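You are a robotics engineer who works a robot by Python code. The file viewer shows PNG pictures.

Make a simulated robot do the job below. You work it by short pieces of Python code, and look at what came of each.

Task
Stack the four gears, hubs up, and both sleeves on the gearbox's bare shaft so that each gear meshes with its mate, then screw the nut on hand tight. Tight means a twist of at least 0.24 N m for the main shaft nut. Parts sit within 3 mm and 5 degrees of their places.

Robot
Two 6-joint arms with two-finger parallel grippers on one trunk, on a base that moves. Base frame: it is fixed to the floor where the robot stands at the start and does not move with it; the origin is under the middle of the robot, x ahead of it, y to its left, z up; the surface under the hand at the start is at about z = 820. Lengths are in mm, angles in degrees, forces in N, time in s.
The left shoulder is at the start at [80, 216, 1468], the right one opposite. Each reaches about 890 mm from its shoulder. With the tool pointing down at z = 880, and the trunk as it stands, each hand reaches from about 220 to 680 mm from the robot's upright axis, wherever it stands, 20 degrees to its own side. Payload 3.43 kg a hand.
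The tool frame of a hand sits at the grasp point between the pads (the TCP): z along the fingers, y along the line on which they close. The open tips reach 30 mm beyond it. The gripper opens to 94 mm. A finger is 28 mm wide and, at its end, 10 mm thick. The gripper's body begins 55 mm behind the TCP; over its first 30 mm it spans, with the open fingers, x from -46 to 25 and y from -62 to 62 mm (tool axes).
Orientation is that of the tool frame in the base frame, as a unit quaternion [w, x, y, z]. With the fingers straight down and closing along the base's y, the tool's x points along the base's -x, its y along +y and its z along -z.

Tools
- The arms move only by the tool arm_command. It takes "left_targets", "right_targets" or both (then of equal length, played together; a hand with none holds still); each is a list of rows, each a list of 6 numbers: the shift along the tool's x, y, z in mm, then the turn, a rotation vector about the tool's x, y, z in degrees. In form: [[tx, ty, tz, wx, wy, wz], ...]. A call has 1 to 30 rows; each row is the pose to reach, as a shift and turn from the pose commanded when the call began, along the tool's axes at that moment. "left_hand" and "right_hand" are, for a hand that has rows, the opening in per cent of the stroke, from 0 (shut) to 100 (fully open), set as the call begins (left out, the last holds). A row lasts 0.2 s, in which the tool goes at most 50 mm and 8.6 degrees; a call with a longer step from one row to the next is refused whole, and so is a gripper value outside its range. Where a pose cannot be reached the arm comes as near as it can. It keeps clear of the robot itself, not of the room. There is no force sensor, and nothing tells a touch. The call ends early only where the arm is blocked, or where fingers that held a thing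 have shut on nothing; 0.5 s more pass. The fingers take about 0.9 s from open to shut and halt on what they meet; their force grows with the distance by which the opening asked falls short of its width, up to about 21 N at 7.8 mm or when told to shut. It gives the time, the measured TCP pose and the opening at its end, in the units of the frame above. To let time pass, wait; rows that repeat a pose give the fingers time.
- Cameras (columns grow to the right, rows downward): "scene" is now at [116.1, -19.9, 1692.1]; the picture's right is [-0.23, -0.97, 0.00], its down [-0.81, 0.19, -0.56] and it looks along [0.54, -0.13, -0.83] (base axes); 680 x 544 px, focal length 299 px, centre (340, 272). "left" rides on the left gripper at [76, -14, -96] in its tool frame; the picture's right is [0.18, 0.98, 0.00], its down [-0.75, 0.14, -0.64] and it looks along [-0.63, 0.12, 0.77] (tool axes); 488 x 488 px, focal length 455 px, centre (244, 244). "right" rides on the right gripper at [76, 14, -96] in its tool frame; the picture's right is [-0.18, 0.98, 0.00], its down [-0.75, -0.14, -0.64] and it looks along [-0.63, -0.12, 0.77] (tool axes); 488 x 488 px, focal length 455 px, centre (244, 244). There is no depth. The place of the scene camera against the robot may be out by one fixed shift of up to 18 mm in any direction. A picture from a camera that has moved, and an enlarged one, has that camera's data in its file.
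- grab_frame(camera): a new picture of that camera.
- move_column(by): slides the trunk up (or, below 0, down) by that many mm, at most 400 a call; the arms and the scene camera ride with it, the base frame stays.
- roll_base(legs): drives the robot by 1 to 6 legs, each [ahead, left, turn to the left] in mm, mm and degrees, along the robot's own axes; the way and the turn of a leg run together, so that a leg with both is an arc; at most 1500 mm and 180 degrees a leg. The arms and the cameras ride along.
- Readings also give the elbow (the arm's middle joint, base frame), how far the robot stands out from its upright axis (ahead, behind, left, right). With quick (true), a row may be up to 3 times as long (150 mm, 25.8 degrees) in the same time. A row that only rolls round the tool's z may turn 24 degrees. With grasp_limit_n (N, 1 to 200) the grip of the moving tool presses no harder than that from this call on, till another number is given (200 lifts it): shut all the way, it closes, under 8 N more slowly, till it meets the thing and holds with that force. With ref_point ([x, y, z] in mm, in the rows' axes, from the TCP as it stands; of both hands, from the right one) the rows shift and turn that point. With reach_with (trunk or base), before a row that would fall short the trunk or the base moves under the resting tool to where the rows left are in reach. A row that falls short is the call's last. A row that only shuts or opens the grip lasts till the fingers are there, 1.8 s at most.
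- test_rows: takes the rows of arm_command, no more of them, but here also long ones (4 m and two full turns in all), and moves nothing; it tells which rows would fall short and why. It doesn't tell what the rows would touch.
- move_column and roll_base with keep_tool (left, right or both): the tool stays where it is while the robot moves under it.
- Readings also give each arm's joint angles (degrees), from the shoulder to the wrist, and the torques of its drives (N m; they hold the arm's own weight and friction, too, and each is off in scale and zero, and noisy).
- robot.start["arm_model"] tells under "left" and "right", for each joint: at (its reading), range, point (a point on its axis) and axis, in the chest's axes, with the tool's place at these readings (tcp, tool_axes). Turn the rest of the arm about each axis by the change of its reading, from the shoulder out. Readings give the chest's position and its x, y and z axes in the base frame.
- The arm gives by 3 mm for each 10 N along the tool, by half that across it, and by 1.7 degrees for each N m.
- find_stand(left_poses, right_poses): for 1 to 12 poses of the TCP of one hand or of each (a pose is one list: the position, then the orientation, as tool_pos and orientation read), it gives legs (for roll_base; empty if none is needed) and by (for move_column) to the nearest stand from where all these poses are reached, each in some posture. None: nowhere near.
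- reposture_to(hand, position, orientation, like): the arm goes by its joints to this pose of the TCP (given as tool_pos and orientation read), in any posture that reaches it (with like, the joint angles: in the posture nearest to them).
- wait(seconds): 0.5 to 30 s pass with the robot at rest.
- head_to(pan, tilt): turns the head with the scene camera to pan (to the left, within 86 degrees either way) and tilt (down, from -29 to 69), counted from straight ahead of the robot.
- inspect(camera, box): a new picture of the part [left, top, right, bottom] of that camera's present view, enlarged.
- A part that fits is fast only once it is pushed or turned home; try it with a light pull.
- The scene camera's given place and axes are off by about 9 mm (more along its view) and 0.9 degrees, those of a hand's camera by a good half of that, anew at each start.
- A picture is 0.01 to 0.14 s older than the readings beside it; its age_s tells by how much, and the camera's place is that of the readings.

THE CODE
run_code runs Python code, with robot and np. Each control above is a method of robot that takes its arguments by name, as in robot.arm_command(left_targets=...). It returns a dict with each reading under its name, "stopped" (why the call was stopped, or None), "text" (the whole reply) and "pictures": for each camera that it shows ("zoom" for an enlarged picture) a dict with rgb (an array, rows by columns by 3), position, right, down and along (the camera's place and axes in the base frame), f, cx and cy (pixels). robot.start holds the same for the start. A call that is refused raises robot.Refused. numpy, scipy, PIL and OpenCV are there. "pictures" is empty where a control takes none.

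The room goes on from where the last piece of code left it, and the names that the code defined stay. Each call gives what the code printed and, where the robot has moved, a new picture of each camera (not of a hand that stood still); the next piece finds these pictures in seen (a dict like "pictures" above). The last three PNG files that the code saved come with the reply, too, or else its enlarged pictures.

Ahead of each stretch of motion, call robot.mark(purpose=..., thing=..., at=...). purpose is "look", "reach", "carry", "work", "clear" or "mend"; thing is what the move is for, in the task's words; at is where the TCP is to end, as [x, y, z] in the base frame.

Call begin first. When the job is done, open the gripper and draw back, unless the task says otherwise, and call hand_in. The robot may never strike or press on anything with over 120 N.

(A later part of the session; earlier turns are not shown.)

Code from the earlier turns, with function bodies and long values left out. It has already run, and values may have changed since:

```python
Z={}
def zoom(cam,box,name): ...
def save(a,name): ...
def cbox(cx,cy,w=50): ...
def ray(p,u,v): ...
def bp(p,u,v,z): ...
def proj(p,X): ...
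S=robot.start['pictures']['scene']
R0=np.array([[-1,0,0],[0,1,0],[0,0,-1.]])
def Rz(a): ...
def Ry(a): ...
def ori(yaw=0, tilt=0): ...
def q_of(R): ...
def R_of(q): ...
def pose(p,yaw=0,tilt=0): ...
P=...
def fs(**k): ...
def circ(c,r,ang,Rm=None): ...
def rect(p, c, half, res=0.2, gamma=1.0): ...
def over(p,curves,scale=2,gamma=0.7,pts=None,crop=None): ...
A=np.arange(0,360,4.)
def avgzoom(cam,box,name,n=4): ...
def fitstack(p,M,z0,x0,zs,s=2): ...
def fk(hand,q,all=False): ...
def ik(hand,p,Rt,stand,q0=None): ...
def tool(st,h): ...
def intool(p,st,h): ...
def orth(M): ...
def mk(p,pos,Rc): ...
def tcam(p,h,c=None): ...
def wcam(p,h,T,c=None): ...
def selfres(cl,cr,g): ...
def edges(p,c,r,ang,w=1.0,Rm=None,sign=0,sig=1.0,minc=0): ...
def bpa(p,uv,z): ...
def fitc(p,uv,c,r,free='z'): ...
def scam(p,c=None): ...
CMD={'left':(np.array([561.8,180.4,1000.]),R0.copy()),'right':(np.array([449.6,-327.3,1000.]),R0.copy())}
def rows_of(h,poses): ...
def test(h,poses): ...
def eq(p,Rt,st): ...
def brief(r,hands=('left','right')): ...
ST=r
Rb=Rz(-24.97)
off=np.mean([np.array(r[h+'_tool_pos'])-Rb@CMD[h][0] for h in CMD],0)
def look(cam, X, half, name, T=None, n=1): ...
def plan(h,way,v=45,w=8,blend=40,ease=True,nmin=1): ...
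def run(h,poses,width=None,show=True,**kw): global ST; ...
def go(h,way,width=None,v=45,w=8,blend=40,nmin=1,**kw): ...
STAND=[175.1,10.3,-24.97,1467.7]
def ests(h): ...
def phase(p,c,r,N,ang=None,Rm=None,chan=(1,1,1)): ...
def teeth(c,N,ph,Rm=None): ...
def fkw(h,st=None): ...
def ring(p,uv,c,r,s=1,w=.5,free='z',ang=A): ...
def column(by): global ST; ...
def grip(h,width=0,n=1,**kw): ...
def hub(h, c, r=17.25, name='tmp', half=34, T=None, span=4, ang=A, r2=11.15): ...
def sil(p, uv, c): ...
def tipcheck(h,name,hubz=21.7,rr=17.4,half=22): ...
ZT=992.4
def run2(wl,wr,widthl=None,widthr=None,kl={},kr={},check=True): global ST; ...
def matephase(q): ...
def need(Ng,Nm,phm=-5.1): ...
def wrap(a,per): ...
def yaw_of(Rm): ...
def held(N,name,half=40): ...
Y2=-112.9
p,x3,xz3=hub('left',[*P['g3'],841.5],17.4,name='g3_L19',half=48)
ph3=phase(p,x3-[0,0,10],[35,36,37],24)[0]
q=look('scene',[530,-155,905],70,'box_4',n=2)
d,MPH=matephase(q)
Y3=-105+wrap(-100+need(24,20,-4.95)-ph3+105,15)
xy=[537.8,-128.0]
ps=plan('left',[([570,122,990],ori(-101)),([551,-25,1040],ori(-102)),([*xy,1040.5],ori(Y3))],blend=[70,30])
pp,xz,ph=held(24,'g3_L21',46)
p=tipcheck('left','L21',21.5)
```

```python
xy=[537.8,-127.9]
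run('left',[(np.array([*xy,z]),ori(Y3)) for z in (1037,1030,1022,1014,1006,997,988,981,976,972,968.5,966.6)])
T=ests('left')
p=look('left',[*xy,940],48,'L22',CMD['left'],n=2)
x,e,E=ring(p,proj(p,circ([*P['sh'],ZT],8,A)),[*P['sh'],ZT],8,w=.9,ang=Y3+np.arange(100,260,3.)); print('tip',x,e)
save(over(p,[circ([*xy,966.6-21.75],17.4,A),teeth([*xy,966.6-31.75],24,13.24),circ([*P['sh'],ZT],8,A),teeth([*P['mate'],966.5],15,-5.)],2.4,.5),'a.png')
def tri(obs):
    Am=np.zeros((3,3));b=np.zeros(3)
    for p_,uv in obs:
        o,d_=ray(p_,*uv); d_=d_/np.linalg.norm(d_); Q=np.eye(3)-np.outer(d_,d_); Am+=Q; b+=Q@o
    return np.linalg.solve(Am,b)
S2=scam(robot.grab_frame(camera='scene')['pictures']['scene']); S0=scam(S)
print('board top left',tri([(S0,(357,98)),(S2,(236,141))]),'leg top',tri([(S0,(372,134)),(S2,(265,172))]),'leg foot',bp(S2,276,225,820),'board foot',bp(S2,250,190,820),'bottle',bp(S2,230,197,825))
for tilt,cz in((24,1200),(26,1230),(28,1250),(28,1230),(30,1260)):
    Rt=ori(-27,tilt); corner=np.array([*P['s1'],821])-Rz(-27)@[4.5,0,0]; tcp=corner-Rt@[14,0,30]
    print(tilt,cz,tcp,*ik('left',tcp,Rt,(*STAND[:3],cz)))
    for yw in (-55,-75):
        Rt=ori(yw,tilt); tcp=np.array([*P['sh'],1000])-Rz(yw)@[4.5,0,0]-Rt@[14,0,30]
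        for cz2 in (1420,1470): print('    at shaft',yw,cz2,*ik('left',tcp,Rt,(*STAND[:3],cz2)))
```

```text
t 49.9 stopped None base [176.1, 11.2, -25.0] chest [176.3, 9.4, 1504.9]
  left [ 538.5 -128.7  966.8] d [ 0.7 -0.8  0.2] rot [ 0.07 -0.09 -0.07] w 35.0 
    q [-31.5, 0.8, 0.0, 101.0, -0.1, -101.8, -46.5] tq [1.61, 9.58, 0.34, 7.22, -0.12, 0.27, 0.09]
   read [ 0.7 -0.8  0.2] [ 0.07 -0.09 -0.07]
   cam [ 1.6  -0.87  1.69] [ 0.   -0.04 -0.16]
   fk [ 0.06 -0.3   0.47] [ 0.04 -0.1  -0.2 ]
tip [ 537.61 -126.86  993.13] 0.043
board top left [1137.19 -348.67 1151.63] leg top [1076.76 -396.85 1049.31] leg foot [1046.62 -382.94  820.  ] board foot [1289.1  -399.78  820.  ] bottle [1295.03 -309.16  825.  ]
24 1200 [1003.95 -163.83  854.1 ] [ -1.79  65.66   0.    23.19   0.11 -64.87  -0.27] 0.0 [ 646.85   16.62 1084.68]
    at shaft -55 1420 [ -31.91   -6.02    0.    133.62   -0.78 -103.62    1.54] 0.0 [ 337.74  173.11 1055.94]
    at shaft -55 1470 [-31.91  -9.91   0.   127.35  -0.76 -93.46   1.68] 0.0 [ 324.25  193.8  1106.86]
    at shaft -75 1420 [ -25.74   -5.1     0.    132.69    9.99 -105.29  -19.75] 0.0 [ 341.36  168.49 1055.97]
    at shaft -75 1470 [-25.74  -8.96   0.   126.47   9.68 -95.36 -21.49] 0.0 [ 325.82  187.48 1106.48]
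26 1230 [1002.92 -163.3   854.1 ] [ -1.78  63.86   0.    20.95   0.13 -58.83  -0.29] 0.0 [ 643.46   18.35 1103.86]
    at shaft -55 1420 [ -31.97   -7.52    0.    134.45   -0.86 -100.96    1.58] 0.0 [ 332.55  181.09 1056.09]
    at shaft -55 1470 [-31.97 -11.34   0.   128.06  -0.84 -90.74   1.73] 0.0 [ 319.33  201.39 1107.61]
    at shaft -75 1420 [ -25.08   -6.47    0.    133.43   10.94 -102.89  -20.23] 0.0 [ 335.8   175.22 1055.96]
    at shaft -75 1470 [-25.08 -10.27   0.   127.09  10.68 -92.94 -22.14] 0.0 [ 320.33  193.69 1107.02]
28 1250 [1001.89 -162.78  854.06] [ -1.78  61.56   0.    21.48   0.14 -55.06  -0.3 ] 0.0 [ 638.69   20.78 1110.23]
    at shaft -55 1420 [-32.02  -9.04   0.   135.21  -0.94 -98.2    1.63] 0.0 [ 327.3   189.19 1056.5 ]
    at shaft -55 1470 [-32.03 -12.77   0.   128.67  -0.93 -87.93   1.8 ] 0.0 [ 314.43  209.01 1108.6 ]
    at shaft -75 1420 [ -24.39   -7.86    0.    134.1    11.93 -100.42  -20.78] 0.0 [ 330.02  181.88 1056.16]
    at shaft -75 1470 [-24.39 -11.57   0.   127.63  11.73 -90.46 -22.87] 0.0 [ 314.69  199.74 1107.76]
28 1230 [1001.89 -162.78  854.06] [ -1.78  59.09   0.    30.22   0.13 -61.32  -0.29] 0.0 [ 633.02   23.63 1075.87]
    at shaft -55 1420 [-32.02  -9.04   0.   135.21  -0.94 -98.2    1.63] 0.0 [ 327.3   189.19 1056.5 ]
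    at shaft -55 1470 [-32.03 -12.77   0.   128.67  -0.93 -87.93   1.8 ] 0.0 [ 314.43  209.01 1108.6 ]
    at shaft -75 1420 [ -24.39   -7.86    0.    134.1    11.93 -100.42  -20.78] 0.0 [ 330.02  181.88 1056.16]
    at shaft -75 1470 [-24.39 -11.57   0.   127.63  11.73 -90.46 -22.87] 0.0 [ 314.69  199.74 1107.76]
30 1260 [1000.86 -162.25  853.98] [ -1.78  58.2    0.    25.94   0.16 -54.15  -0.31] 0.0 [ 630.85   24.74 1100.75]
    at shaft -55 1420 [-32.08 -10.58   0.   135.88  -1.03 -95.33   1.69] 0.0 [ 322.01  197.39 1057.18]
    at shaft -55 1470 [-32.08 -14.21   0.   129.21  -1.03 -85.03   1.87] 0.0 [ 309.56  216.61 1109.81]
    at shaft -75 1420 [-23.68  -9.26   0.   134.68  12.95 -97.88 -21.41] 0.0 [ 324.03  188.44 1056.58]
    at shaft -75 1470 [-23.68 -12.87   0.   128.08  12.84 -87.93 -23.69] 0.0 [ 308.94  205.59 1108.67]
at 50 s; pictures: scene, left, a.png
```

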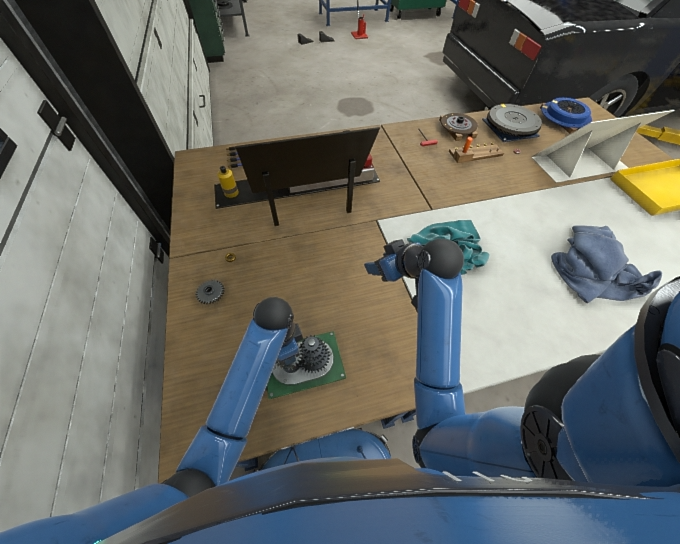

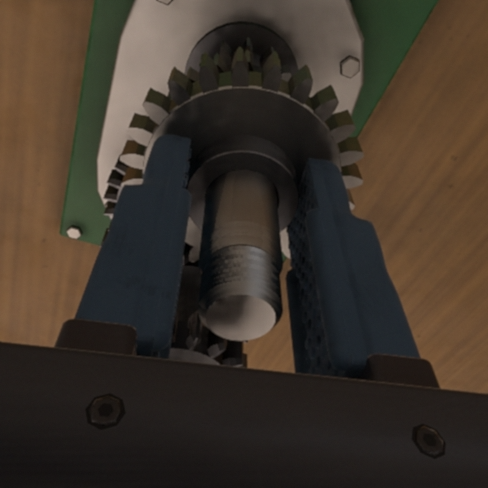

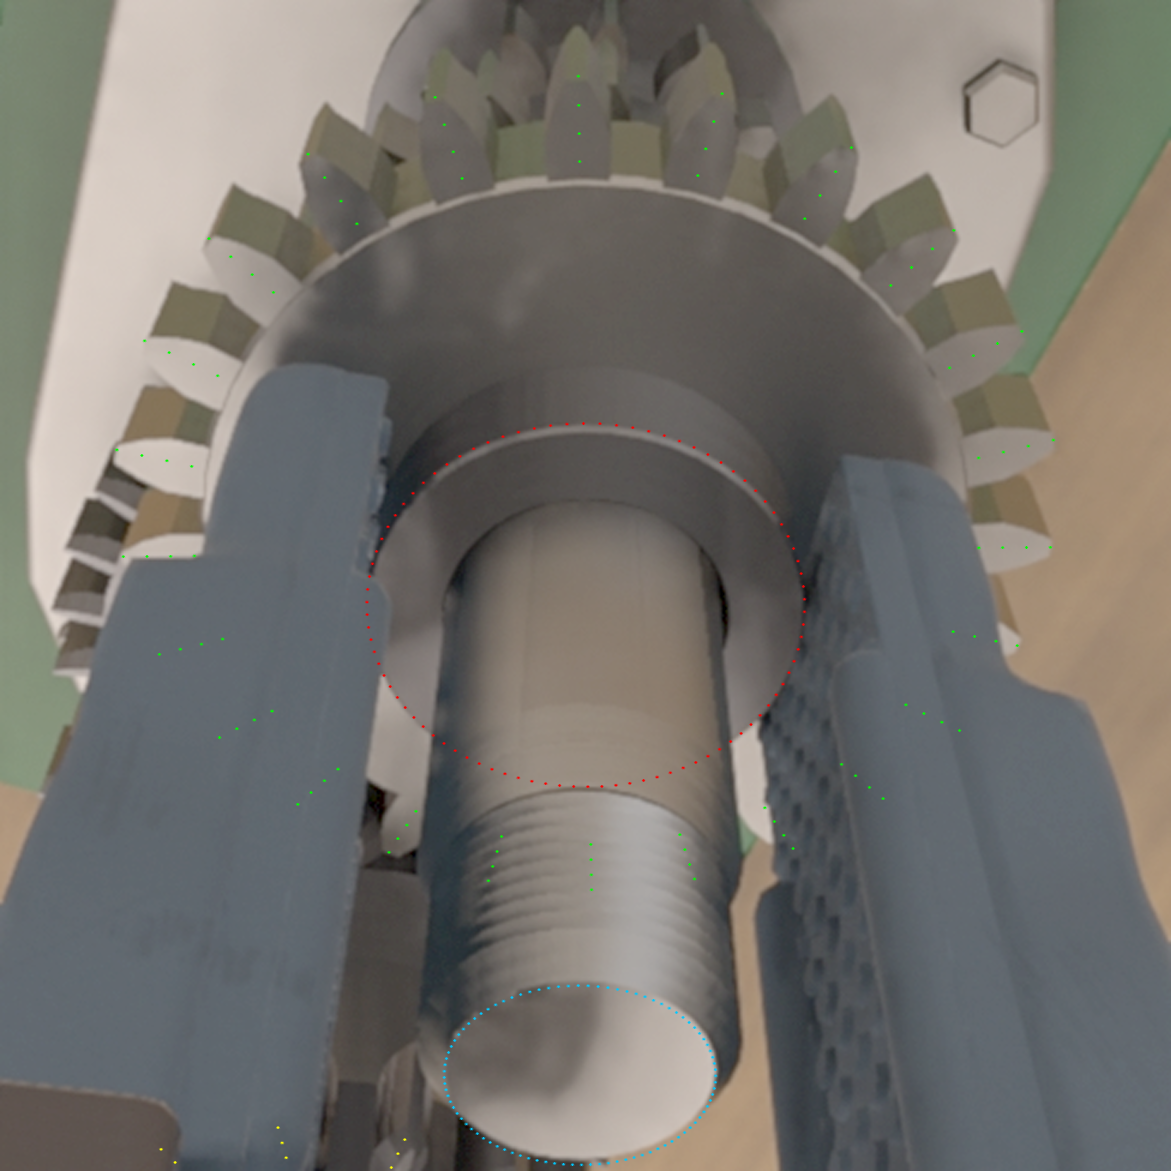

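```python
robot.mark(purpose='clear',thing='third gear',at=[538,-128,1035])
grip('left',46)
P['s1']=np.array([1006.5,-166.])
RS=ori(-27,28)
def s1tcp(c,zc,yaw,ahead=4.5): return np.array([c[0],c[1],zc])-Rz(yaw)@[ahead,0,0]-ori(yaw,28)@[14,0,30]
G=s1tcp(P['s1'],821,-27)
print(fs(left_poses=[[*map(float,G),*q_of(RS)]]))
robot.mark(purpose='reach',thing='short sleeve',at=[float(v) for v in G])
ps=plan('left',[([*xy,1036],ori(Y3)),([640,-135,1052],ori(-83,7)),(G+[0,0,28+260],RS)],blend=[8,50]); print(len(ps),test('left',ps+[(G+[3,-2,258],RS)]))
assert 'every row' in test('left',ps)
run('left',ps,56)
q=look('scene',[530,-155,905],70,'box_5',n=2); d,MPH=matephase(q)
save(over(q,[teeth(np.r_[P['mate'],966.5]+d,15,MPH[3]),circ(np.r_[P['sh'],944.5]+d,17.4,A),circ(np.r_[P['sh'],934.5]+d,39,A),circ(np.r_[P['sh'],ZT]+d,8,A)],2,.55),'c.png')
print(ST['right_elbow'],ST['left_elbow'],ST['stands out'])
```

```text
t 50.7 stopped None base [176.1, 11.2, -25.0] chest [176.4, 9.0, 1504.9]
  left [ 538.8 -129.1  966.5] d [ 1.  -1.2 -0.1] rot [ 0.    0.   -0.07] w 45.7 
    q [-31.4, 0.8, 0.0, 100.9, 0.0, -101.7, -46.5] tq [1.19, 8.67, 0.4, 6.23, -0.07, -0.09, 0.11]
legs: [[0.0, 0.0, -30.0]]
by: -400.0
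14 every row is in reach
t 54.4 stopped None base [176.1, 11.2, -25.0] chest [176.5, 9.2, 1504.9]
  left [1002.8 -161.9 1141.3] d [ 1.84  1.27 -0.76] rot [-0.09  0.06  0.16] w 55.7 
    q [-1.8, 58.3, 0.0, 34.1, 0.2, -64.4, -0.3] tq [1.3, 23.94, 0.39, 7.25, -0.01, 0.48, 0.08]
scene shift [-1.   0.6  0. ] mate phases [-4.41 -4.03 -4.42 -3.44]
[169.2, -231.1, 1141.6] [630.0, 24.0, 1345.9] [850.0, 382.0, 348.0, 351.0]
at 54 s; pictures: scene, left, c.png
```

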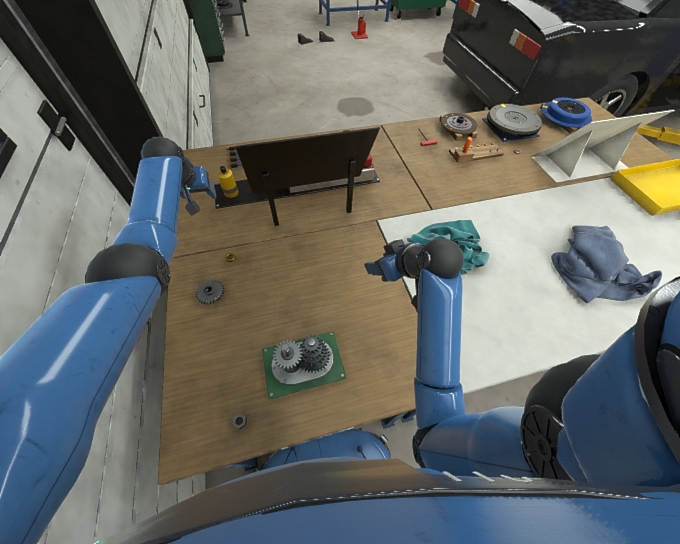

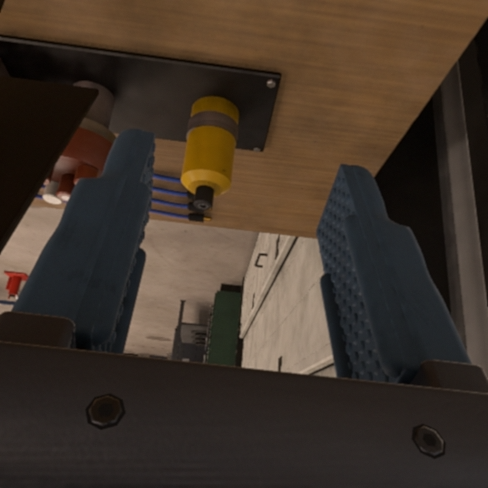

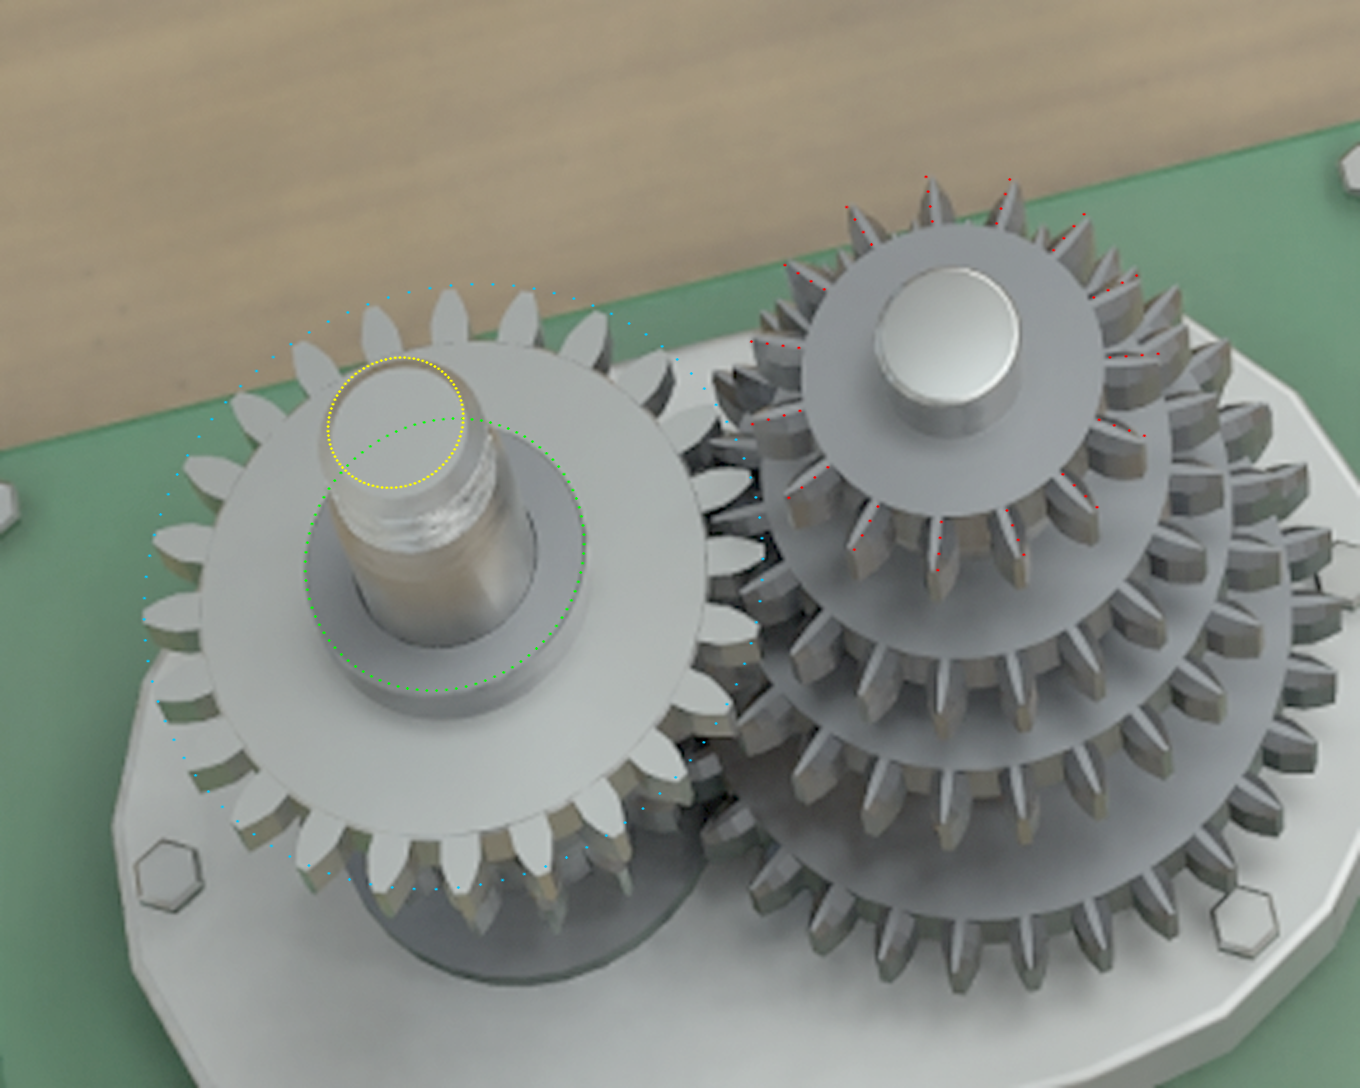

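```python
column(-260); T=ests('left')
p,x,xz=hub('left',[*P['s1'],829.3],17.9,name='s1_L23',r2=11.6,span=6,half=36)
save(over(p,[circ(x,17.9,A),circ(x-[0,0,9.3],18,A)],2.4,.5),'a.png')
```

```text
t 58.0 stopped None base [176.1, 11.2, -25.0] chest [175.4, 9.8, 1243.4]
  left [1002.9 -163.9  881.1] d [ 1.94 -0.73 -0.96] rot [-0.09  0.06  0.16] w 55.7 
    q [-1.8, 58.3, 0.0, 34.4, 0.2, -64.7, -0.3] tq [1.29, 24.48, 0.31, 6.74, -0.01, 0.58, 0.1]
  right [ 515.8 -408.9  880.1] d [0.8 1.1 0.1] rot [-0.06 -0.1  -0.11] w 47.3 
    q [12.8, -3.2, 0.0, 130.1, 19.6, -93.3, -25.6] tq [0.32, 7.51, -0.63, 6.18, 0.29, 0.8, 0.04]
[-576.0, 264.0]
   read [ 1.94 -0.73 -0.96] [-0.09  0.06  0.16]
   cam [1.7  0.86 0.2 ] [-0.01 -0.06 -0.11]
   fk [ 0.5   0.07 -0.25] [-0.06  0.01 -0.04]
  grid [1007.5 -166.2  829.3] free z [1007.13 -166.1   829.6 ] 0.043 fixed z [1007.48 -166.23   17.95] bore [1007.3  -166.15   11.33] 0.097
at 58 s; pictures: scene, right, left, a.png
```

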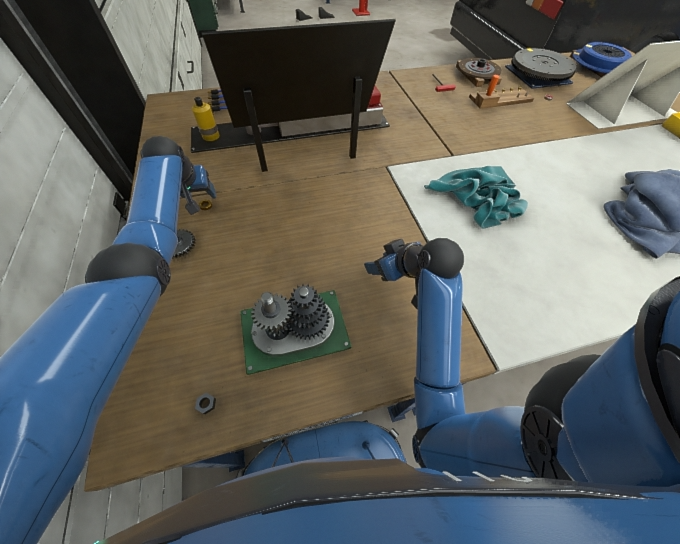

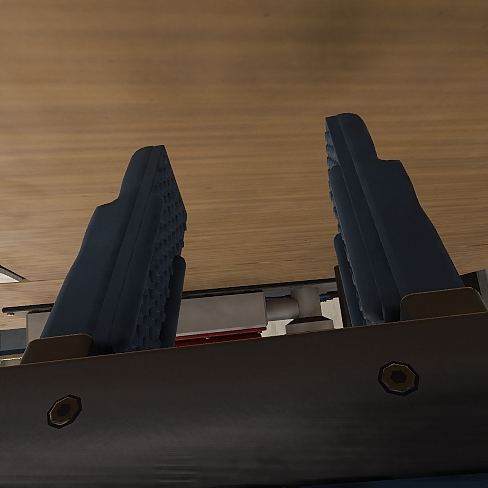

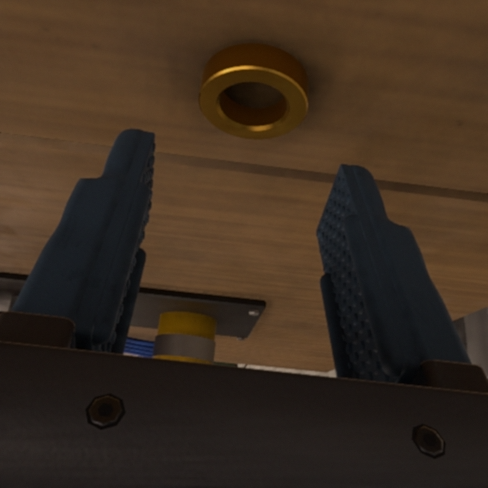

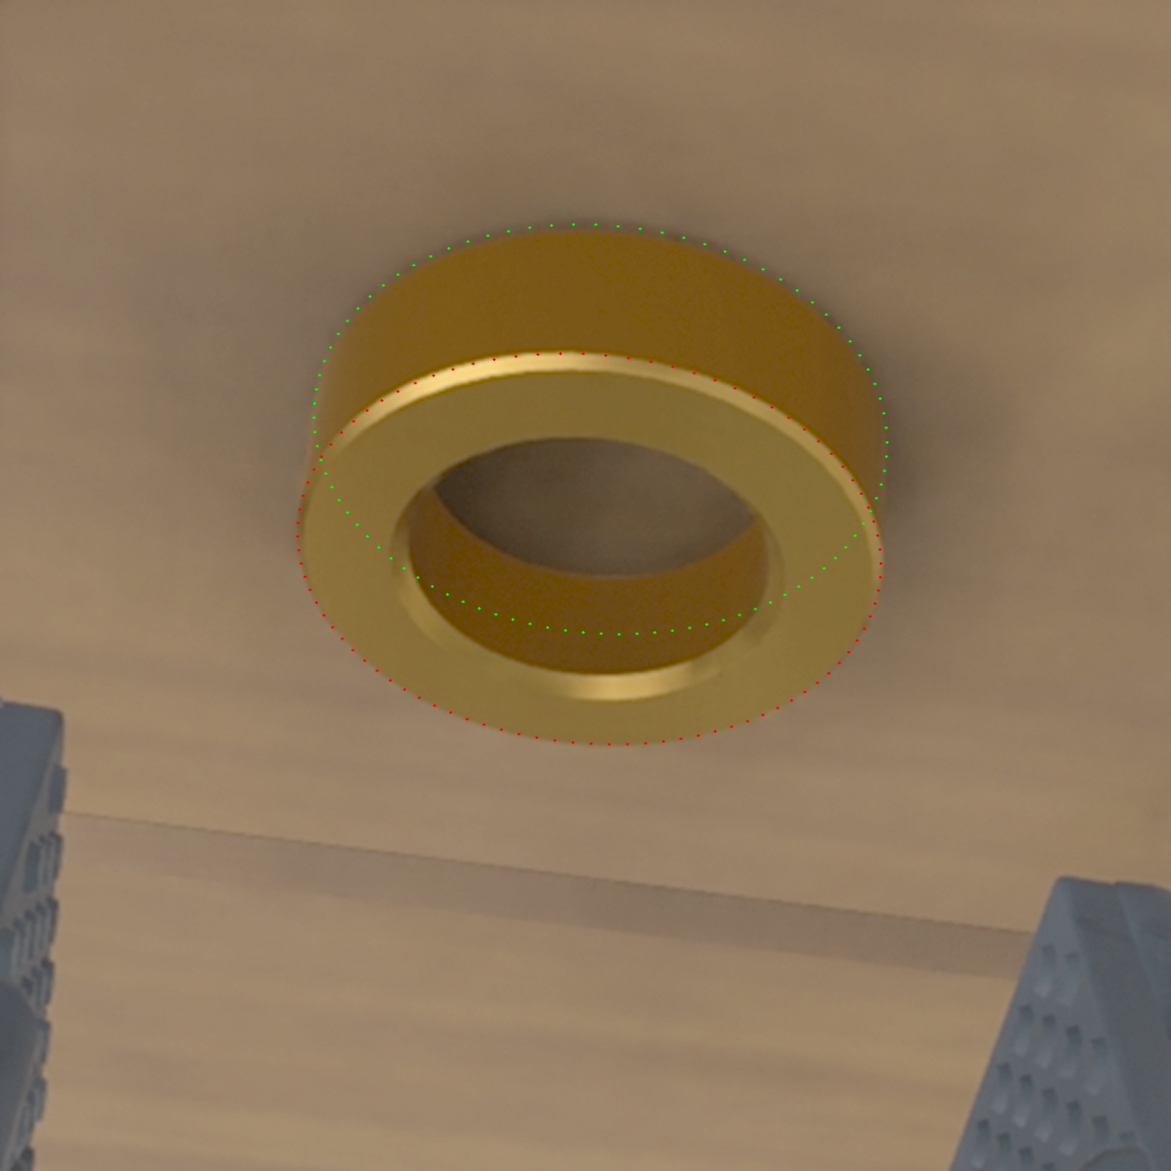

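```python
P['s1']=np.array([1007.4,-166.2]); G=s1tcp(P['s1'],820.8,-27,4.0)
print(test('left',[(G,RS)]))
go('left',[(G,RS)],v=14); T=ests('left')
p,x,xz=hub('left',[*P['s1'],829.3],17.9,name='s1_L24',r2=11.6,span=3,half=32); ims=[over(p,[circ(xz,17.9,A)],1.4,.5)]
save(ims[0],'a.png')
if np.linalg.norm(xz-[*P['s1'],829.4])<1.8:
    grip('left',28)
    p,x,xz=hub('left',[*P['s1'],829.3],17.9,name='s1_L25',r2=11.6,span=3,half=32,ang=-27+np.r_[-45:46:3.,135:226:3.]); ims+=[over(p,[circ(xz,17.9,A)],1.4,.5)]
    save(np.hstack(ims),'a.png')
```

```text
every row is in reach
t 59.1 stopped None base [176.1, 11.2, -25.0] chest [175.7, 9.6, 1243.4]
  left [1002.1 -164.1  853.5] d [-0.2  -0.5  -0.36] rot [-0.09  0.06  0.16] w 55.7 
    q [-1.8, 60.8, 0.0, 24.1, 0.2, -56.9, -0.3] tq [1.35, 24.38, 0.33, 7.15, -0.03, 0.45, 0.1]
   read [-0.2  -0.5  -0.36] [-0.09  0.06  0.16]
   cam [-0.14  0.05 -0.93] [-0.08  0.03  0.01]
   fk [-0.21  0.23 -0.68] [-0.06  0.01 -0.02]
  grid [1008.6 -166.4  829.3] free z [1007.68 -166.11  829.83] 0.11 fixed z [1008.52 -166.42   18.03] bore [1008.42 -166.49   11.4 ] 0.128
t 60.5 stopped None base [176.1, 11.2, -25.0] chest [175.5, 9.7, 1243.4]
  left [1002.4 -164.2  853.7] d [ 0.1  -0.6  -0.16] rot [-0.09  0.06  0.16] w 34.9 
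    q [-1.8, 61.1, 0.0, 23.4, 0.2, -56.6, -0.3] tq [1.23, 24.39, 0.36, 6.28, -0.08, 0.46, 0.12]
  grid [1007.4 -166.2  829.3] free z [1006.74 -165.92  829.71] 0.038 fixed z [1007.39 -166.16   18.  ] bore [1007.31 -166.26   11.34] 0.13
at 61 s; pictures: scene, left, a.png
```

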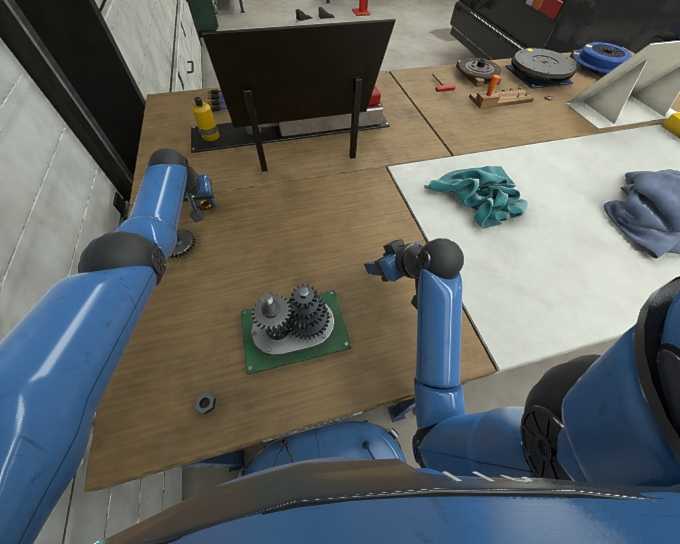

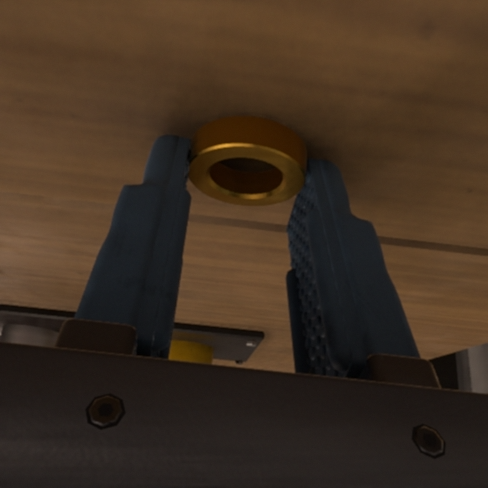

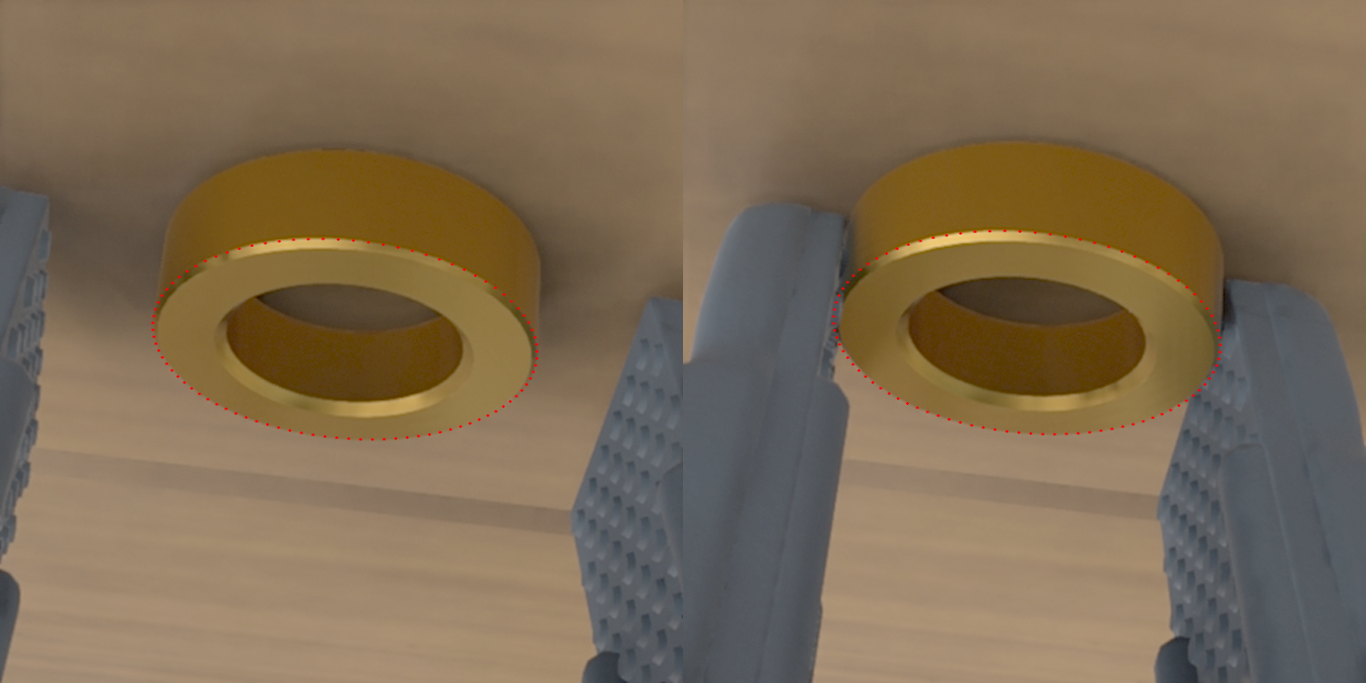

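```python
p=wcam(Z['g4_L1'],'left',(Rb@np.array([561.8,180.4,1000.])+off,Rb@R0))
print(ring(p,[(131,250),(240,166),(344,232),(232,320),(160,195),(320,187)],[*P['g4'],841.5],17.4,free='xy')[:2])
for cz in (1335,1345,1355,1370):
    print(cz,'g4',*ik('left',[916,-46,862.5],ori(-60),(*STAND[:3],cz)))
    for yw in (-60,-70,-80):
        print('    at shaft',yw,*ik('left',s1tcp(P['sh'],998,yw,4),ori(yw,28),(*STAND[:3],cz)))
```

```text
(array([915.36, -45.93, 841.5 ]), 0.115)
1335 g4 [  4.28  51.1    0.    33.07  -0.   -84.18 -39.31] 0.0 [ 624.     64.27 1136.52]
    at shaft -60 [ -30.04    0.28    0.    143.68    2.61 -115.     -3.26] 4.3 [360.64 140.33 973.01]
    at shaft -70 [ -26.19    0.37    0.    143.14    9.78 -115.    -12.37] 6.1 [363.08 141.46 973.07]
    at shaft -80 [ -22.68    0.56    0.    142.03   16.5  -115.    -21.44] 9.9 [365.72 142.14 973.21]
1345 g4 [  4.28  52.3    0.    28.83  -0.   -81.15 -39.31] 0.0 [ 627.83   62.83 1152.95]
    at shaft -60 [ -30.05   -0.19    0.    142.67    2.57 -114.56   -3.33] 0.0 [358.94 142.75 982.71]
    at shaft -70 [ -26.22    0.13    0.    142.1     9.64 -115.    -12.6 ] 0.9 [362.13 142.61 982.92]
    at shaft -80 [ -22.73    0.31    0.    140.98   16.26 -115.    -21.83] 4.8 [364.65 143.26 983.04]
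1355 g4 [  4.28  54.35   0.    22.8   -0.   -77.17 -39.31] 0.0 [ 634.08   60.47 1174.14]
    at shaft -60 [ -30.05   -1.63    0.    141.79    2.53 -112.24   -3.44] 0.0 [353.71 150.22 991.92]
    at shaft -70 [ -26.22   -1.09    0.    141.18    9.48 -113.11  -12.99] 0.0 [357.28 148.64 992.19]
    at shaft -80 [ -22.77    0.02    0.    139.91   16.04 -114.86  -22.24] 0.0 [363.4  144.61 992.84]
1370 g4 [  4.28  57.97   0.    12.48  -0.   -69.94 -39.31] 2.7 [ 644.18   56.65 1209.46]
    at shaft -60 [ -30.05   -3.64    0.    140.37    2.47 -108.81   -3.6 ] 0.0 [ 346.39  160.69 1006.21]
    at shaft -70 [ -26.22   -3.09    0.    139.77    9.26 -109.75  -13.58] 0.0 [ 349.35  158.49 1006.36]
    at shaft -80 [ -22.77   -1.94    0.    138.52   15.65 -111.64  -23.23] 0.0 [ 355.07  153.78 1006.78]
at 61 s; pictures: none, as the robot has not moved
```

```python
robot.mark(purpose='carry',thing='short sleeve',at=[float(v) for v in s1tcp(P['sh'],945.8,-70,3.8)])
column(107)
H=s1tcp(P['sh'],998.5,-70,3.8)
ps=plan('left',[([850,-152,1030],ori(-41,28)),([600,-130,1035],ori(-64,28)),(H,ori(-70,28))],blend=[70,25]); t=test('left',ps+[(H-[0,0,53],ori(-70,28))]); print(len(ps),t); print(np.array([p for p,_ in ps]))
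assert 'every row' in t
run('left',ps); T=ests('left')
c=np.array([*P['sh'],998.5+8.6])
p,x,xz=hub('left',c,17.9,name='s1_L26',r2=11.6,span=3,half=36,ang=-70+np.r_[-45:46:3.,135:226:3.])
p=look('left',c-[0,0,15],40,'L26',CMD['left'],n=2)
save(over(p,[circ(xz,17.9,A),circ([*P['sh'],ZT],8,A),circ([*P['sh'],977],10,A),circ([*P['sh'],944.5],17.4,A)],2.4,.5),'a.png')
```

```text
t 62.4 stopped None base [176.1, 11.2, -25.0] chest [176.7, 10.5, 1351.0]
  left [1002.8 -164.7  959.2] d [ 0.5  -1.1  -1.66] rot [-0.03  0.05 -0.06] w 34.9 
    q [-1.9, 61.2, 0.0, 23.2, 0.2, -56.3, -0.3] tq [1.51, 25.19, 0.44, 7.3, -0.02, 0.49, 0.09]
  right [ 515.9 -411.8  985.5] d [ 0.9 -1.8 -1.5] rot [ 0.01 -0.1   0.03] w 47.3 
    q [12.9, -3.3, 0.0, 129.9, 19.6, -93.0, -25.8] tq [0.28, 8.26, -0.71, 6.75, 0.31, 0.62, 0.11]
[-683.0, 157.0]
13 every row is in reach
[[ 983.45 -162.17  969.42]
 [ 945.73 -159.29  986.54]
 [ 908.   -156.42 1003.6 ]
 [ 869.11 -153.36 1017.73]
 [ 828.8  -150.04 1026.96]
 [ 787.67 -146.51 1031.17]
 [ 746.33 -142.88 1032.07]
 [ 704.98 -139.24 1032.9 ]
 [ 663.63 -135.6  1033.73]
 [ 622.29 -131.96 1034.55]
 [ 580.98 -127.87 1033.96]
 [ 550.08 -124.42 1032.33]
 [ 535.66 -122.81 1031.56]]
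t 65.6 stopped None base [176.1, 11.2, -25.0] chest [176.6, 10.6, 1351.0]
  left [ 535.3 -122.9 1031.8] d [-0.36 -0.09  0.24] rot [ 0.01 -0.11  0.09] w 34.9 
    q [-26.5, -0.5, 0.0, 141.7, 9.2, -114.1, -12.7] tq [1.93, 7.04, 0.44, 4.98, 0.2, 0.5, 0.08]
   read [-0.36 -0.09  0.24] [ 0.01 -0.11  0.09]
   cam [-0.06 -0.22  1.43] [ 0.06 -0.17  0.17]
   fk [-0.67  0.    0.32] [ 0.04 -0.19  0.09]
  grid [ 537.35 -129.   1007.1 ] free z [ 538.55 -130.79 1005.86] 0.056 fixed z [ 537.61 -128.9    17.59] bore [ 537.62 -128.87   11.84] 0.056
at 66 s; pictures: scene, right, left, a.png
```

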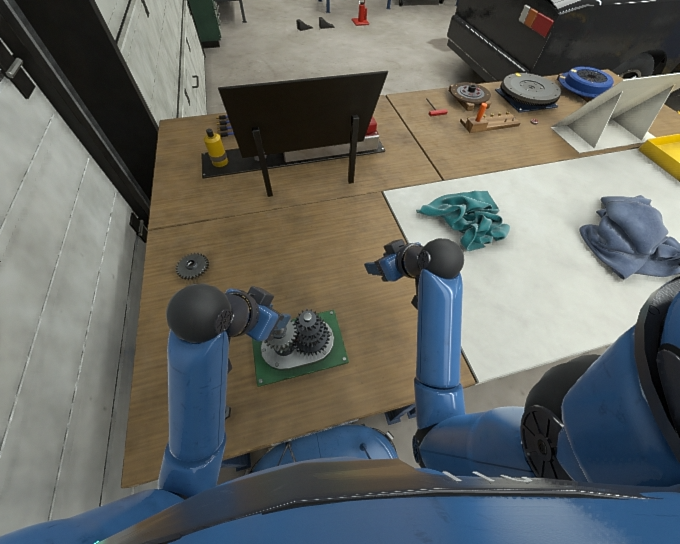

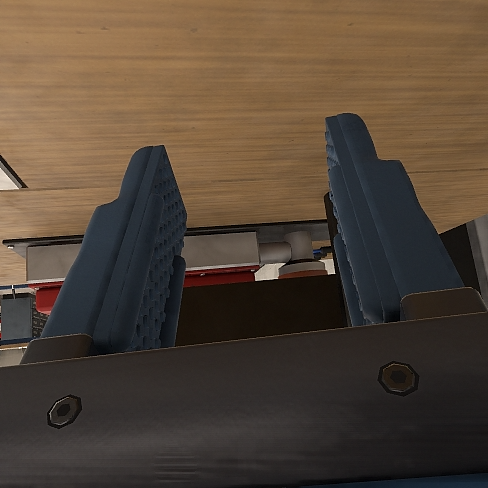

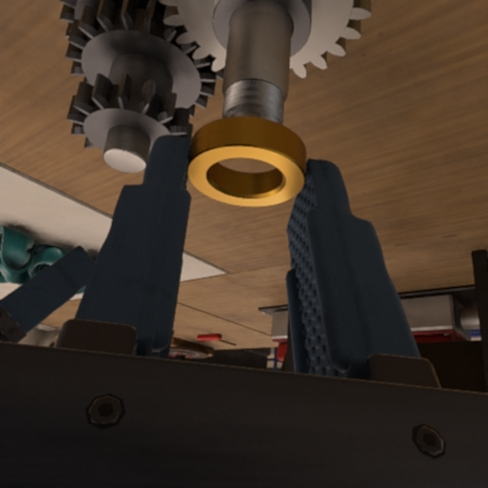

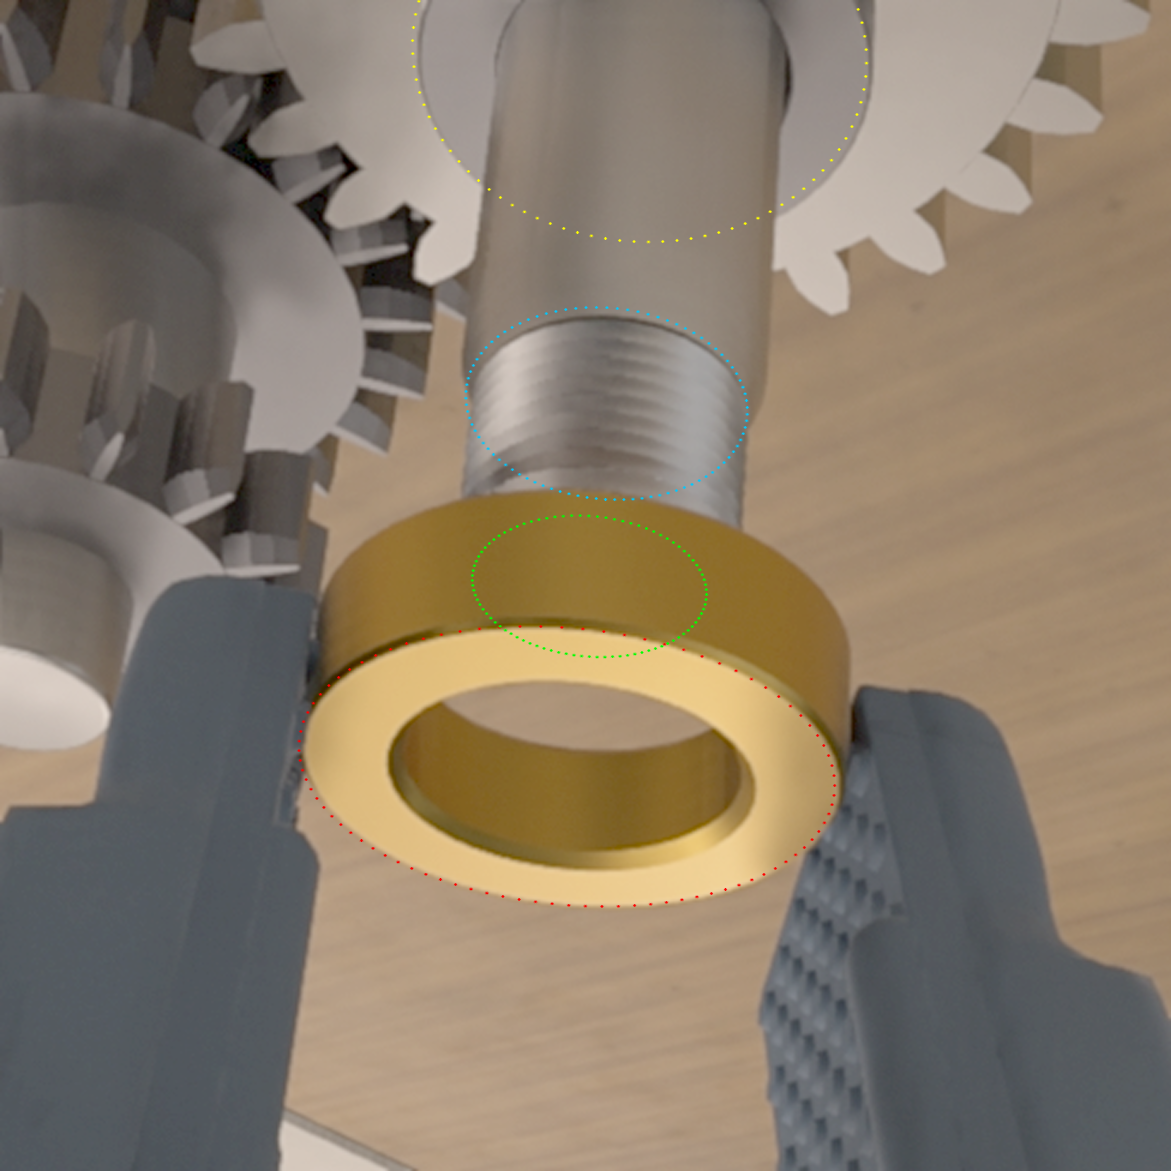

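```python
c=P['sh']+[0.3,0.1]
run('left',[(s1tcp(c,z,-70,3.9),ori(-70,28)) for z in (995.5,990,983,976,968,959,951,946.0)]); T=ests('left')
p=look('left',[*P['sh'],960],45,'L27',CMD['left'],n=2)
save(over(p,[circ([*c,955.2],17.4,A),circ([*P['sh'],ZT],8,A),circ([*P['sh'],977],10,A),circ([*P['sh'],934.5],17.5,A),teeth([*P['sh'],934.5],24,13.24)],2.4,.5),'a.png')
```

```text
t 67.4 stopped None base [176.1, 11.2, -25.0] chest [176.3, 10.9, 1351.1]
  left [ 536.5 -123.1  979.4] d [ 0.57 -0.48  0.34] rot [-0.08 -0.19  0.2 ] w 34.9 
    q [-26.4, -6.9, 0.0, 136.4, 8.6, -102.5, -14.6] tq [1.8, 4.85, 0.37, 5.65, 0.21, 0.29, 0.11]
   read [ 0.57 -0.48  0.34] [-0.08 -0.19  0.2 ]
   cam [1.56 0.54 1.7 ] [ 0.04 -0.21  0.14]
   fk [-0.27 -0.04  0.61] [ 0.01 -0.21  0.19]
at 67 s; pictures: scene, left, a.png
```

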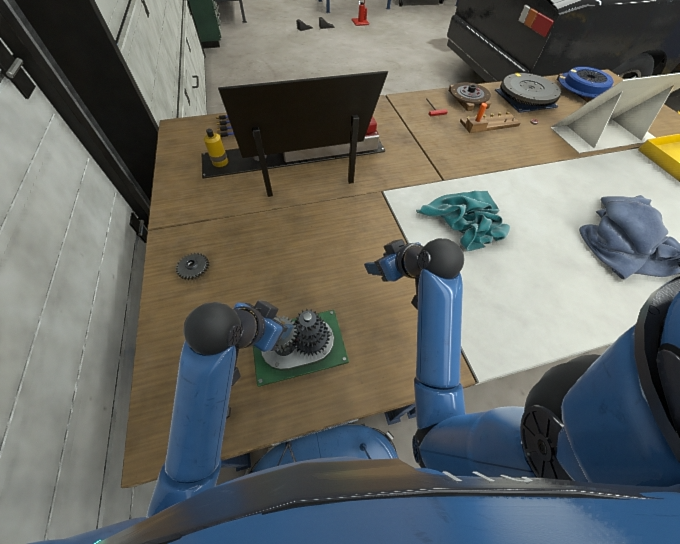

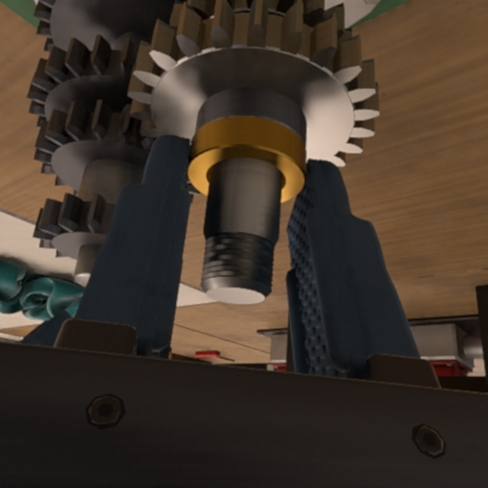

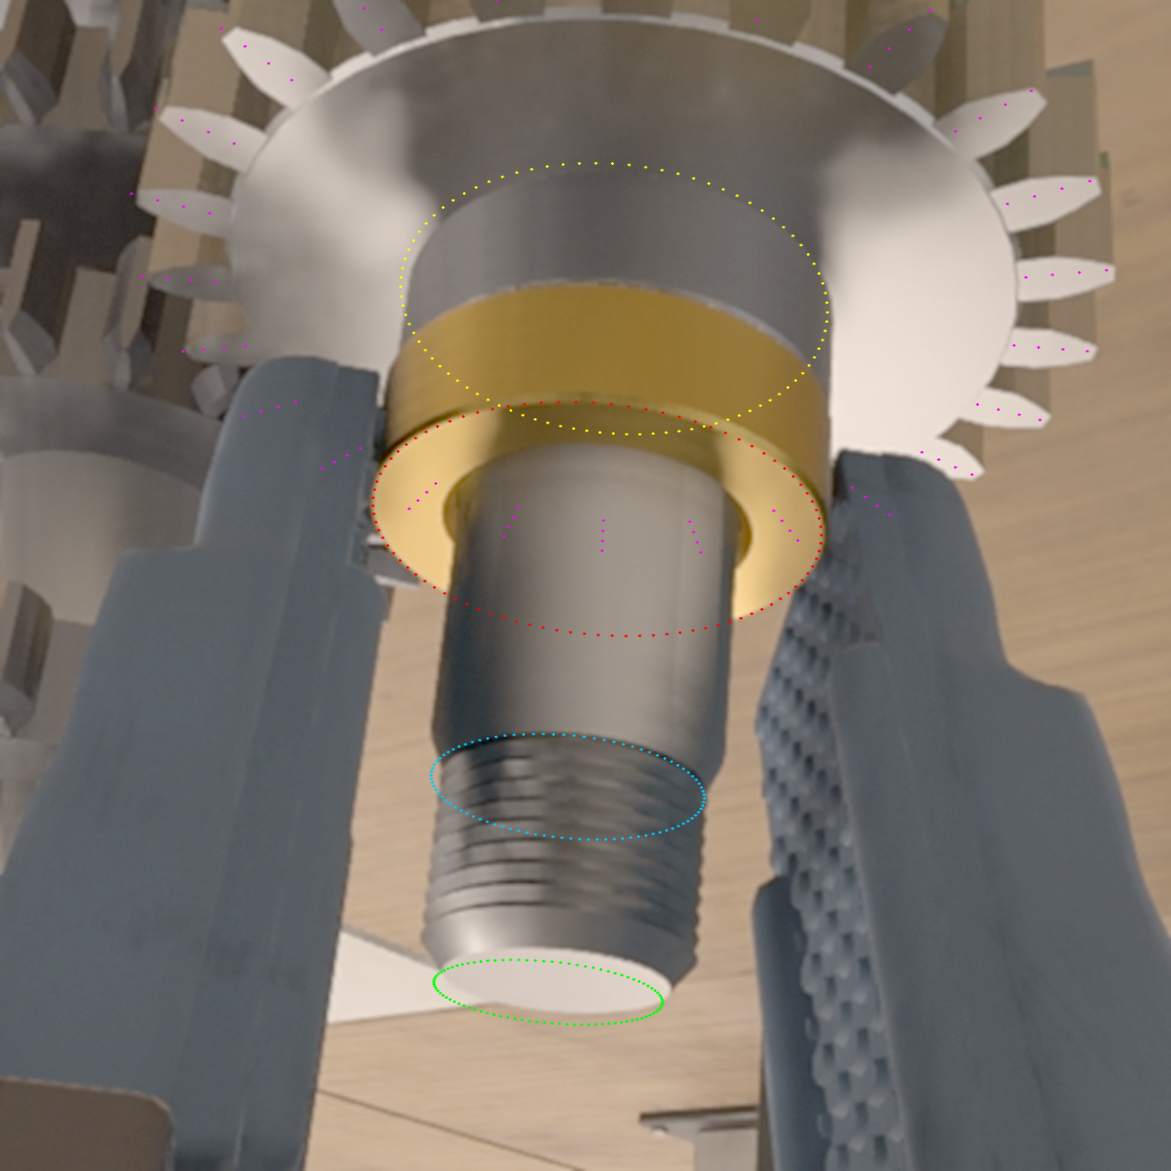

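```python
t0,R_=CMD['left']; W1=t0+[0,0,62]-Rz(-70)@[22,0,0]
robot.mark(purpose='clear',thing='short sleeve',at=[float(v) for v in W1])
grip('left',44)
P['g4']=np.array([915.4,-46.])
robot.mark(purpose='reach',thing='largest gear',at=[915.4,-46,863])
ps=plan('left',[(W1,R_),([620,-85,1035],ori(-70,22)),([900,-48,940],ori(-70,2)),([*P['g4'],888],ori(-70))],blend=[12,50,40]); t=test('left',ps+[(np.array([*P['g4'],862]),ori(-70))]); print(len(ps),t)
assert 'every row' in t
run('left',ps,50)
p,x4,xz4=hub('left',[*P['g4'],841.5],17.4,name='g4_L28',half=56)
for N in (28,29,30): print(N,phase(p,x4-[0,0,10],[42.5,43.5,44.5],N))
ph4=phase(p,x4-[0,0,10],[42.5,43.5,44.5],29)[0]
save(over(p,[circ(x4,17.4,A),teeth(x4-[0,0,10],29,ph4)],2,.5),'b.png')
q=look('scene',[530,-155,915],70,'box_6',n=2); d,MPH=matephase(q)
save(over(q,[teeth(np.r_[P['mate'],966.5]+d,15,-4.5),circ(np.r_[P['sh'],954.5]+d,17.6,A),circ(np.r_[P['sh'],934.5]+d,39,A),circ(np.r_[P['sh'],ZT]+d,8,A)],2,.55),'c.png')
```

```text
t 68.3 stopped None base [176.1, 11.2, -25.0] chest [176.4, 10.7, 1351.0]
  left [ 536.9 -124.8  979.3] d [ 0.97 -2.18  0.24] rot [ 0.03 -0.27  0.13] w 43.6 
    q [-26.4, -7.0, 0.0, 136.2, 8.7, -102.3, -14.7] tq [1.22, 4.59, 0.37, 6.16, 0.1, 0.47, 0.1]
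13 left hand would fall short: row 2, 3, 4, 5, 6, 7, 8, 9 (row 2: joint 3, 5 at its end (1 is at the shoulder); short by 4.0 mm and 0.0 degrees; another posture of the arm reaches the last pose; with reach_with the robot looks for a place from which the rows are in reach)
Traceback (most recent call last):
  File "code46", line 8, in <module>
    assert 'every row' in t
           ^^^^^^^^^^^^^^^^
AssertionError
at 68 s; pictures: scene, left
```

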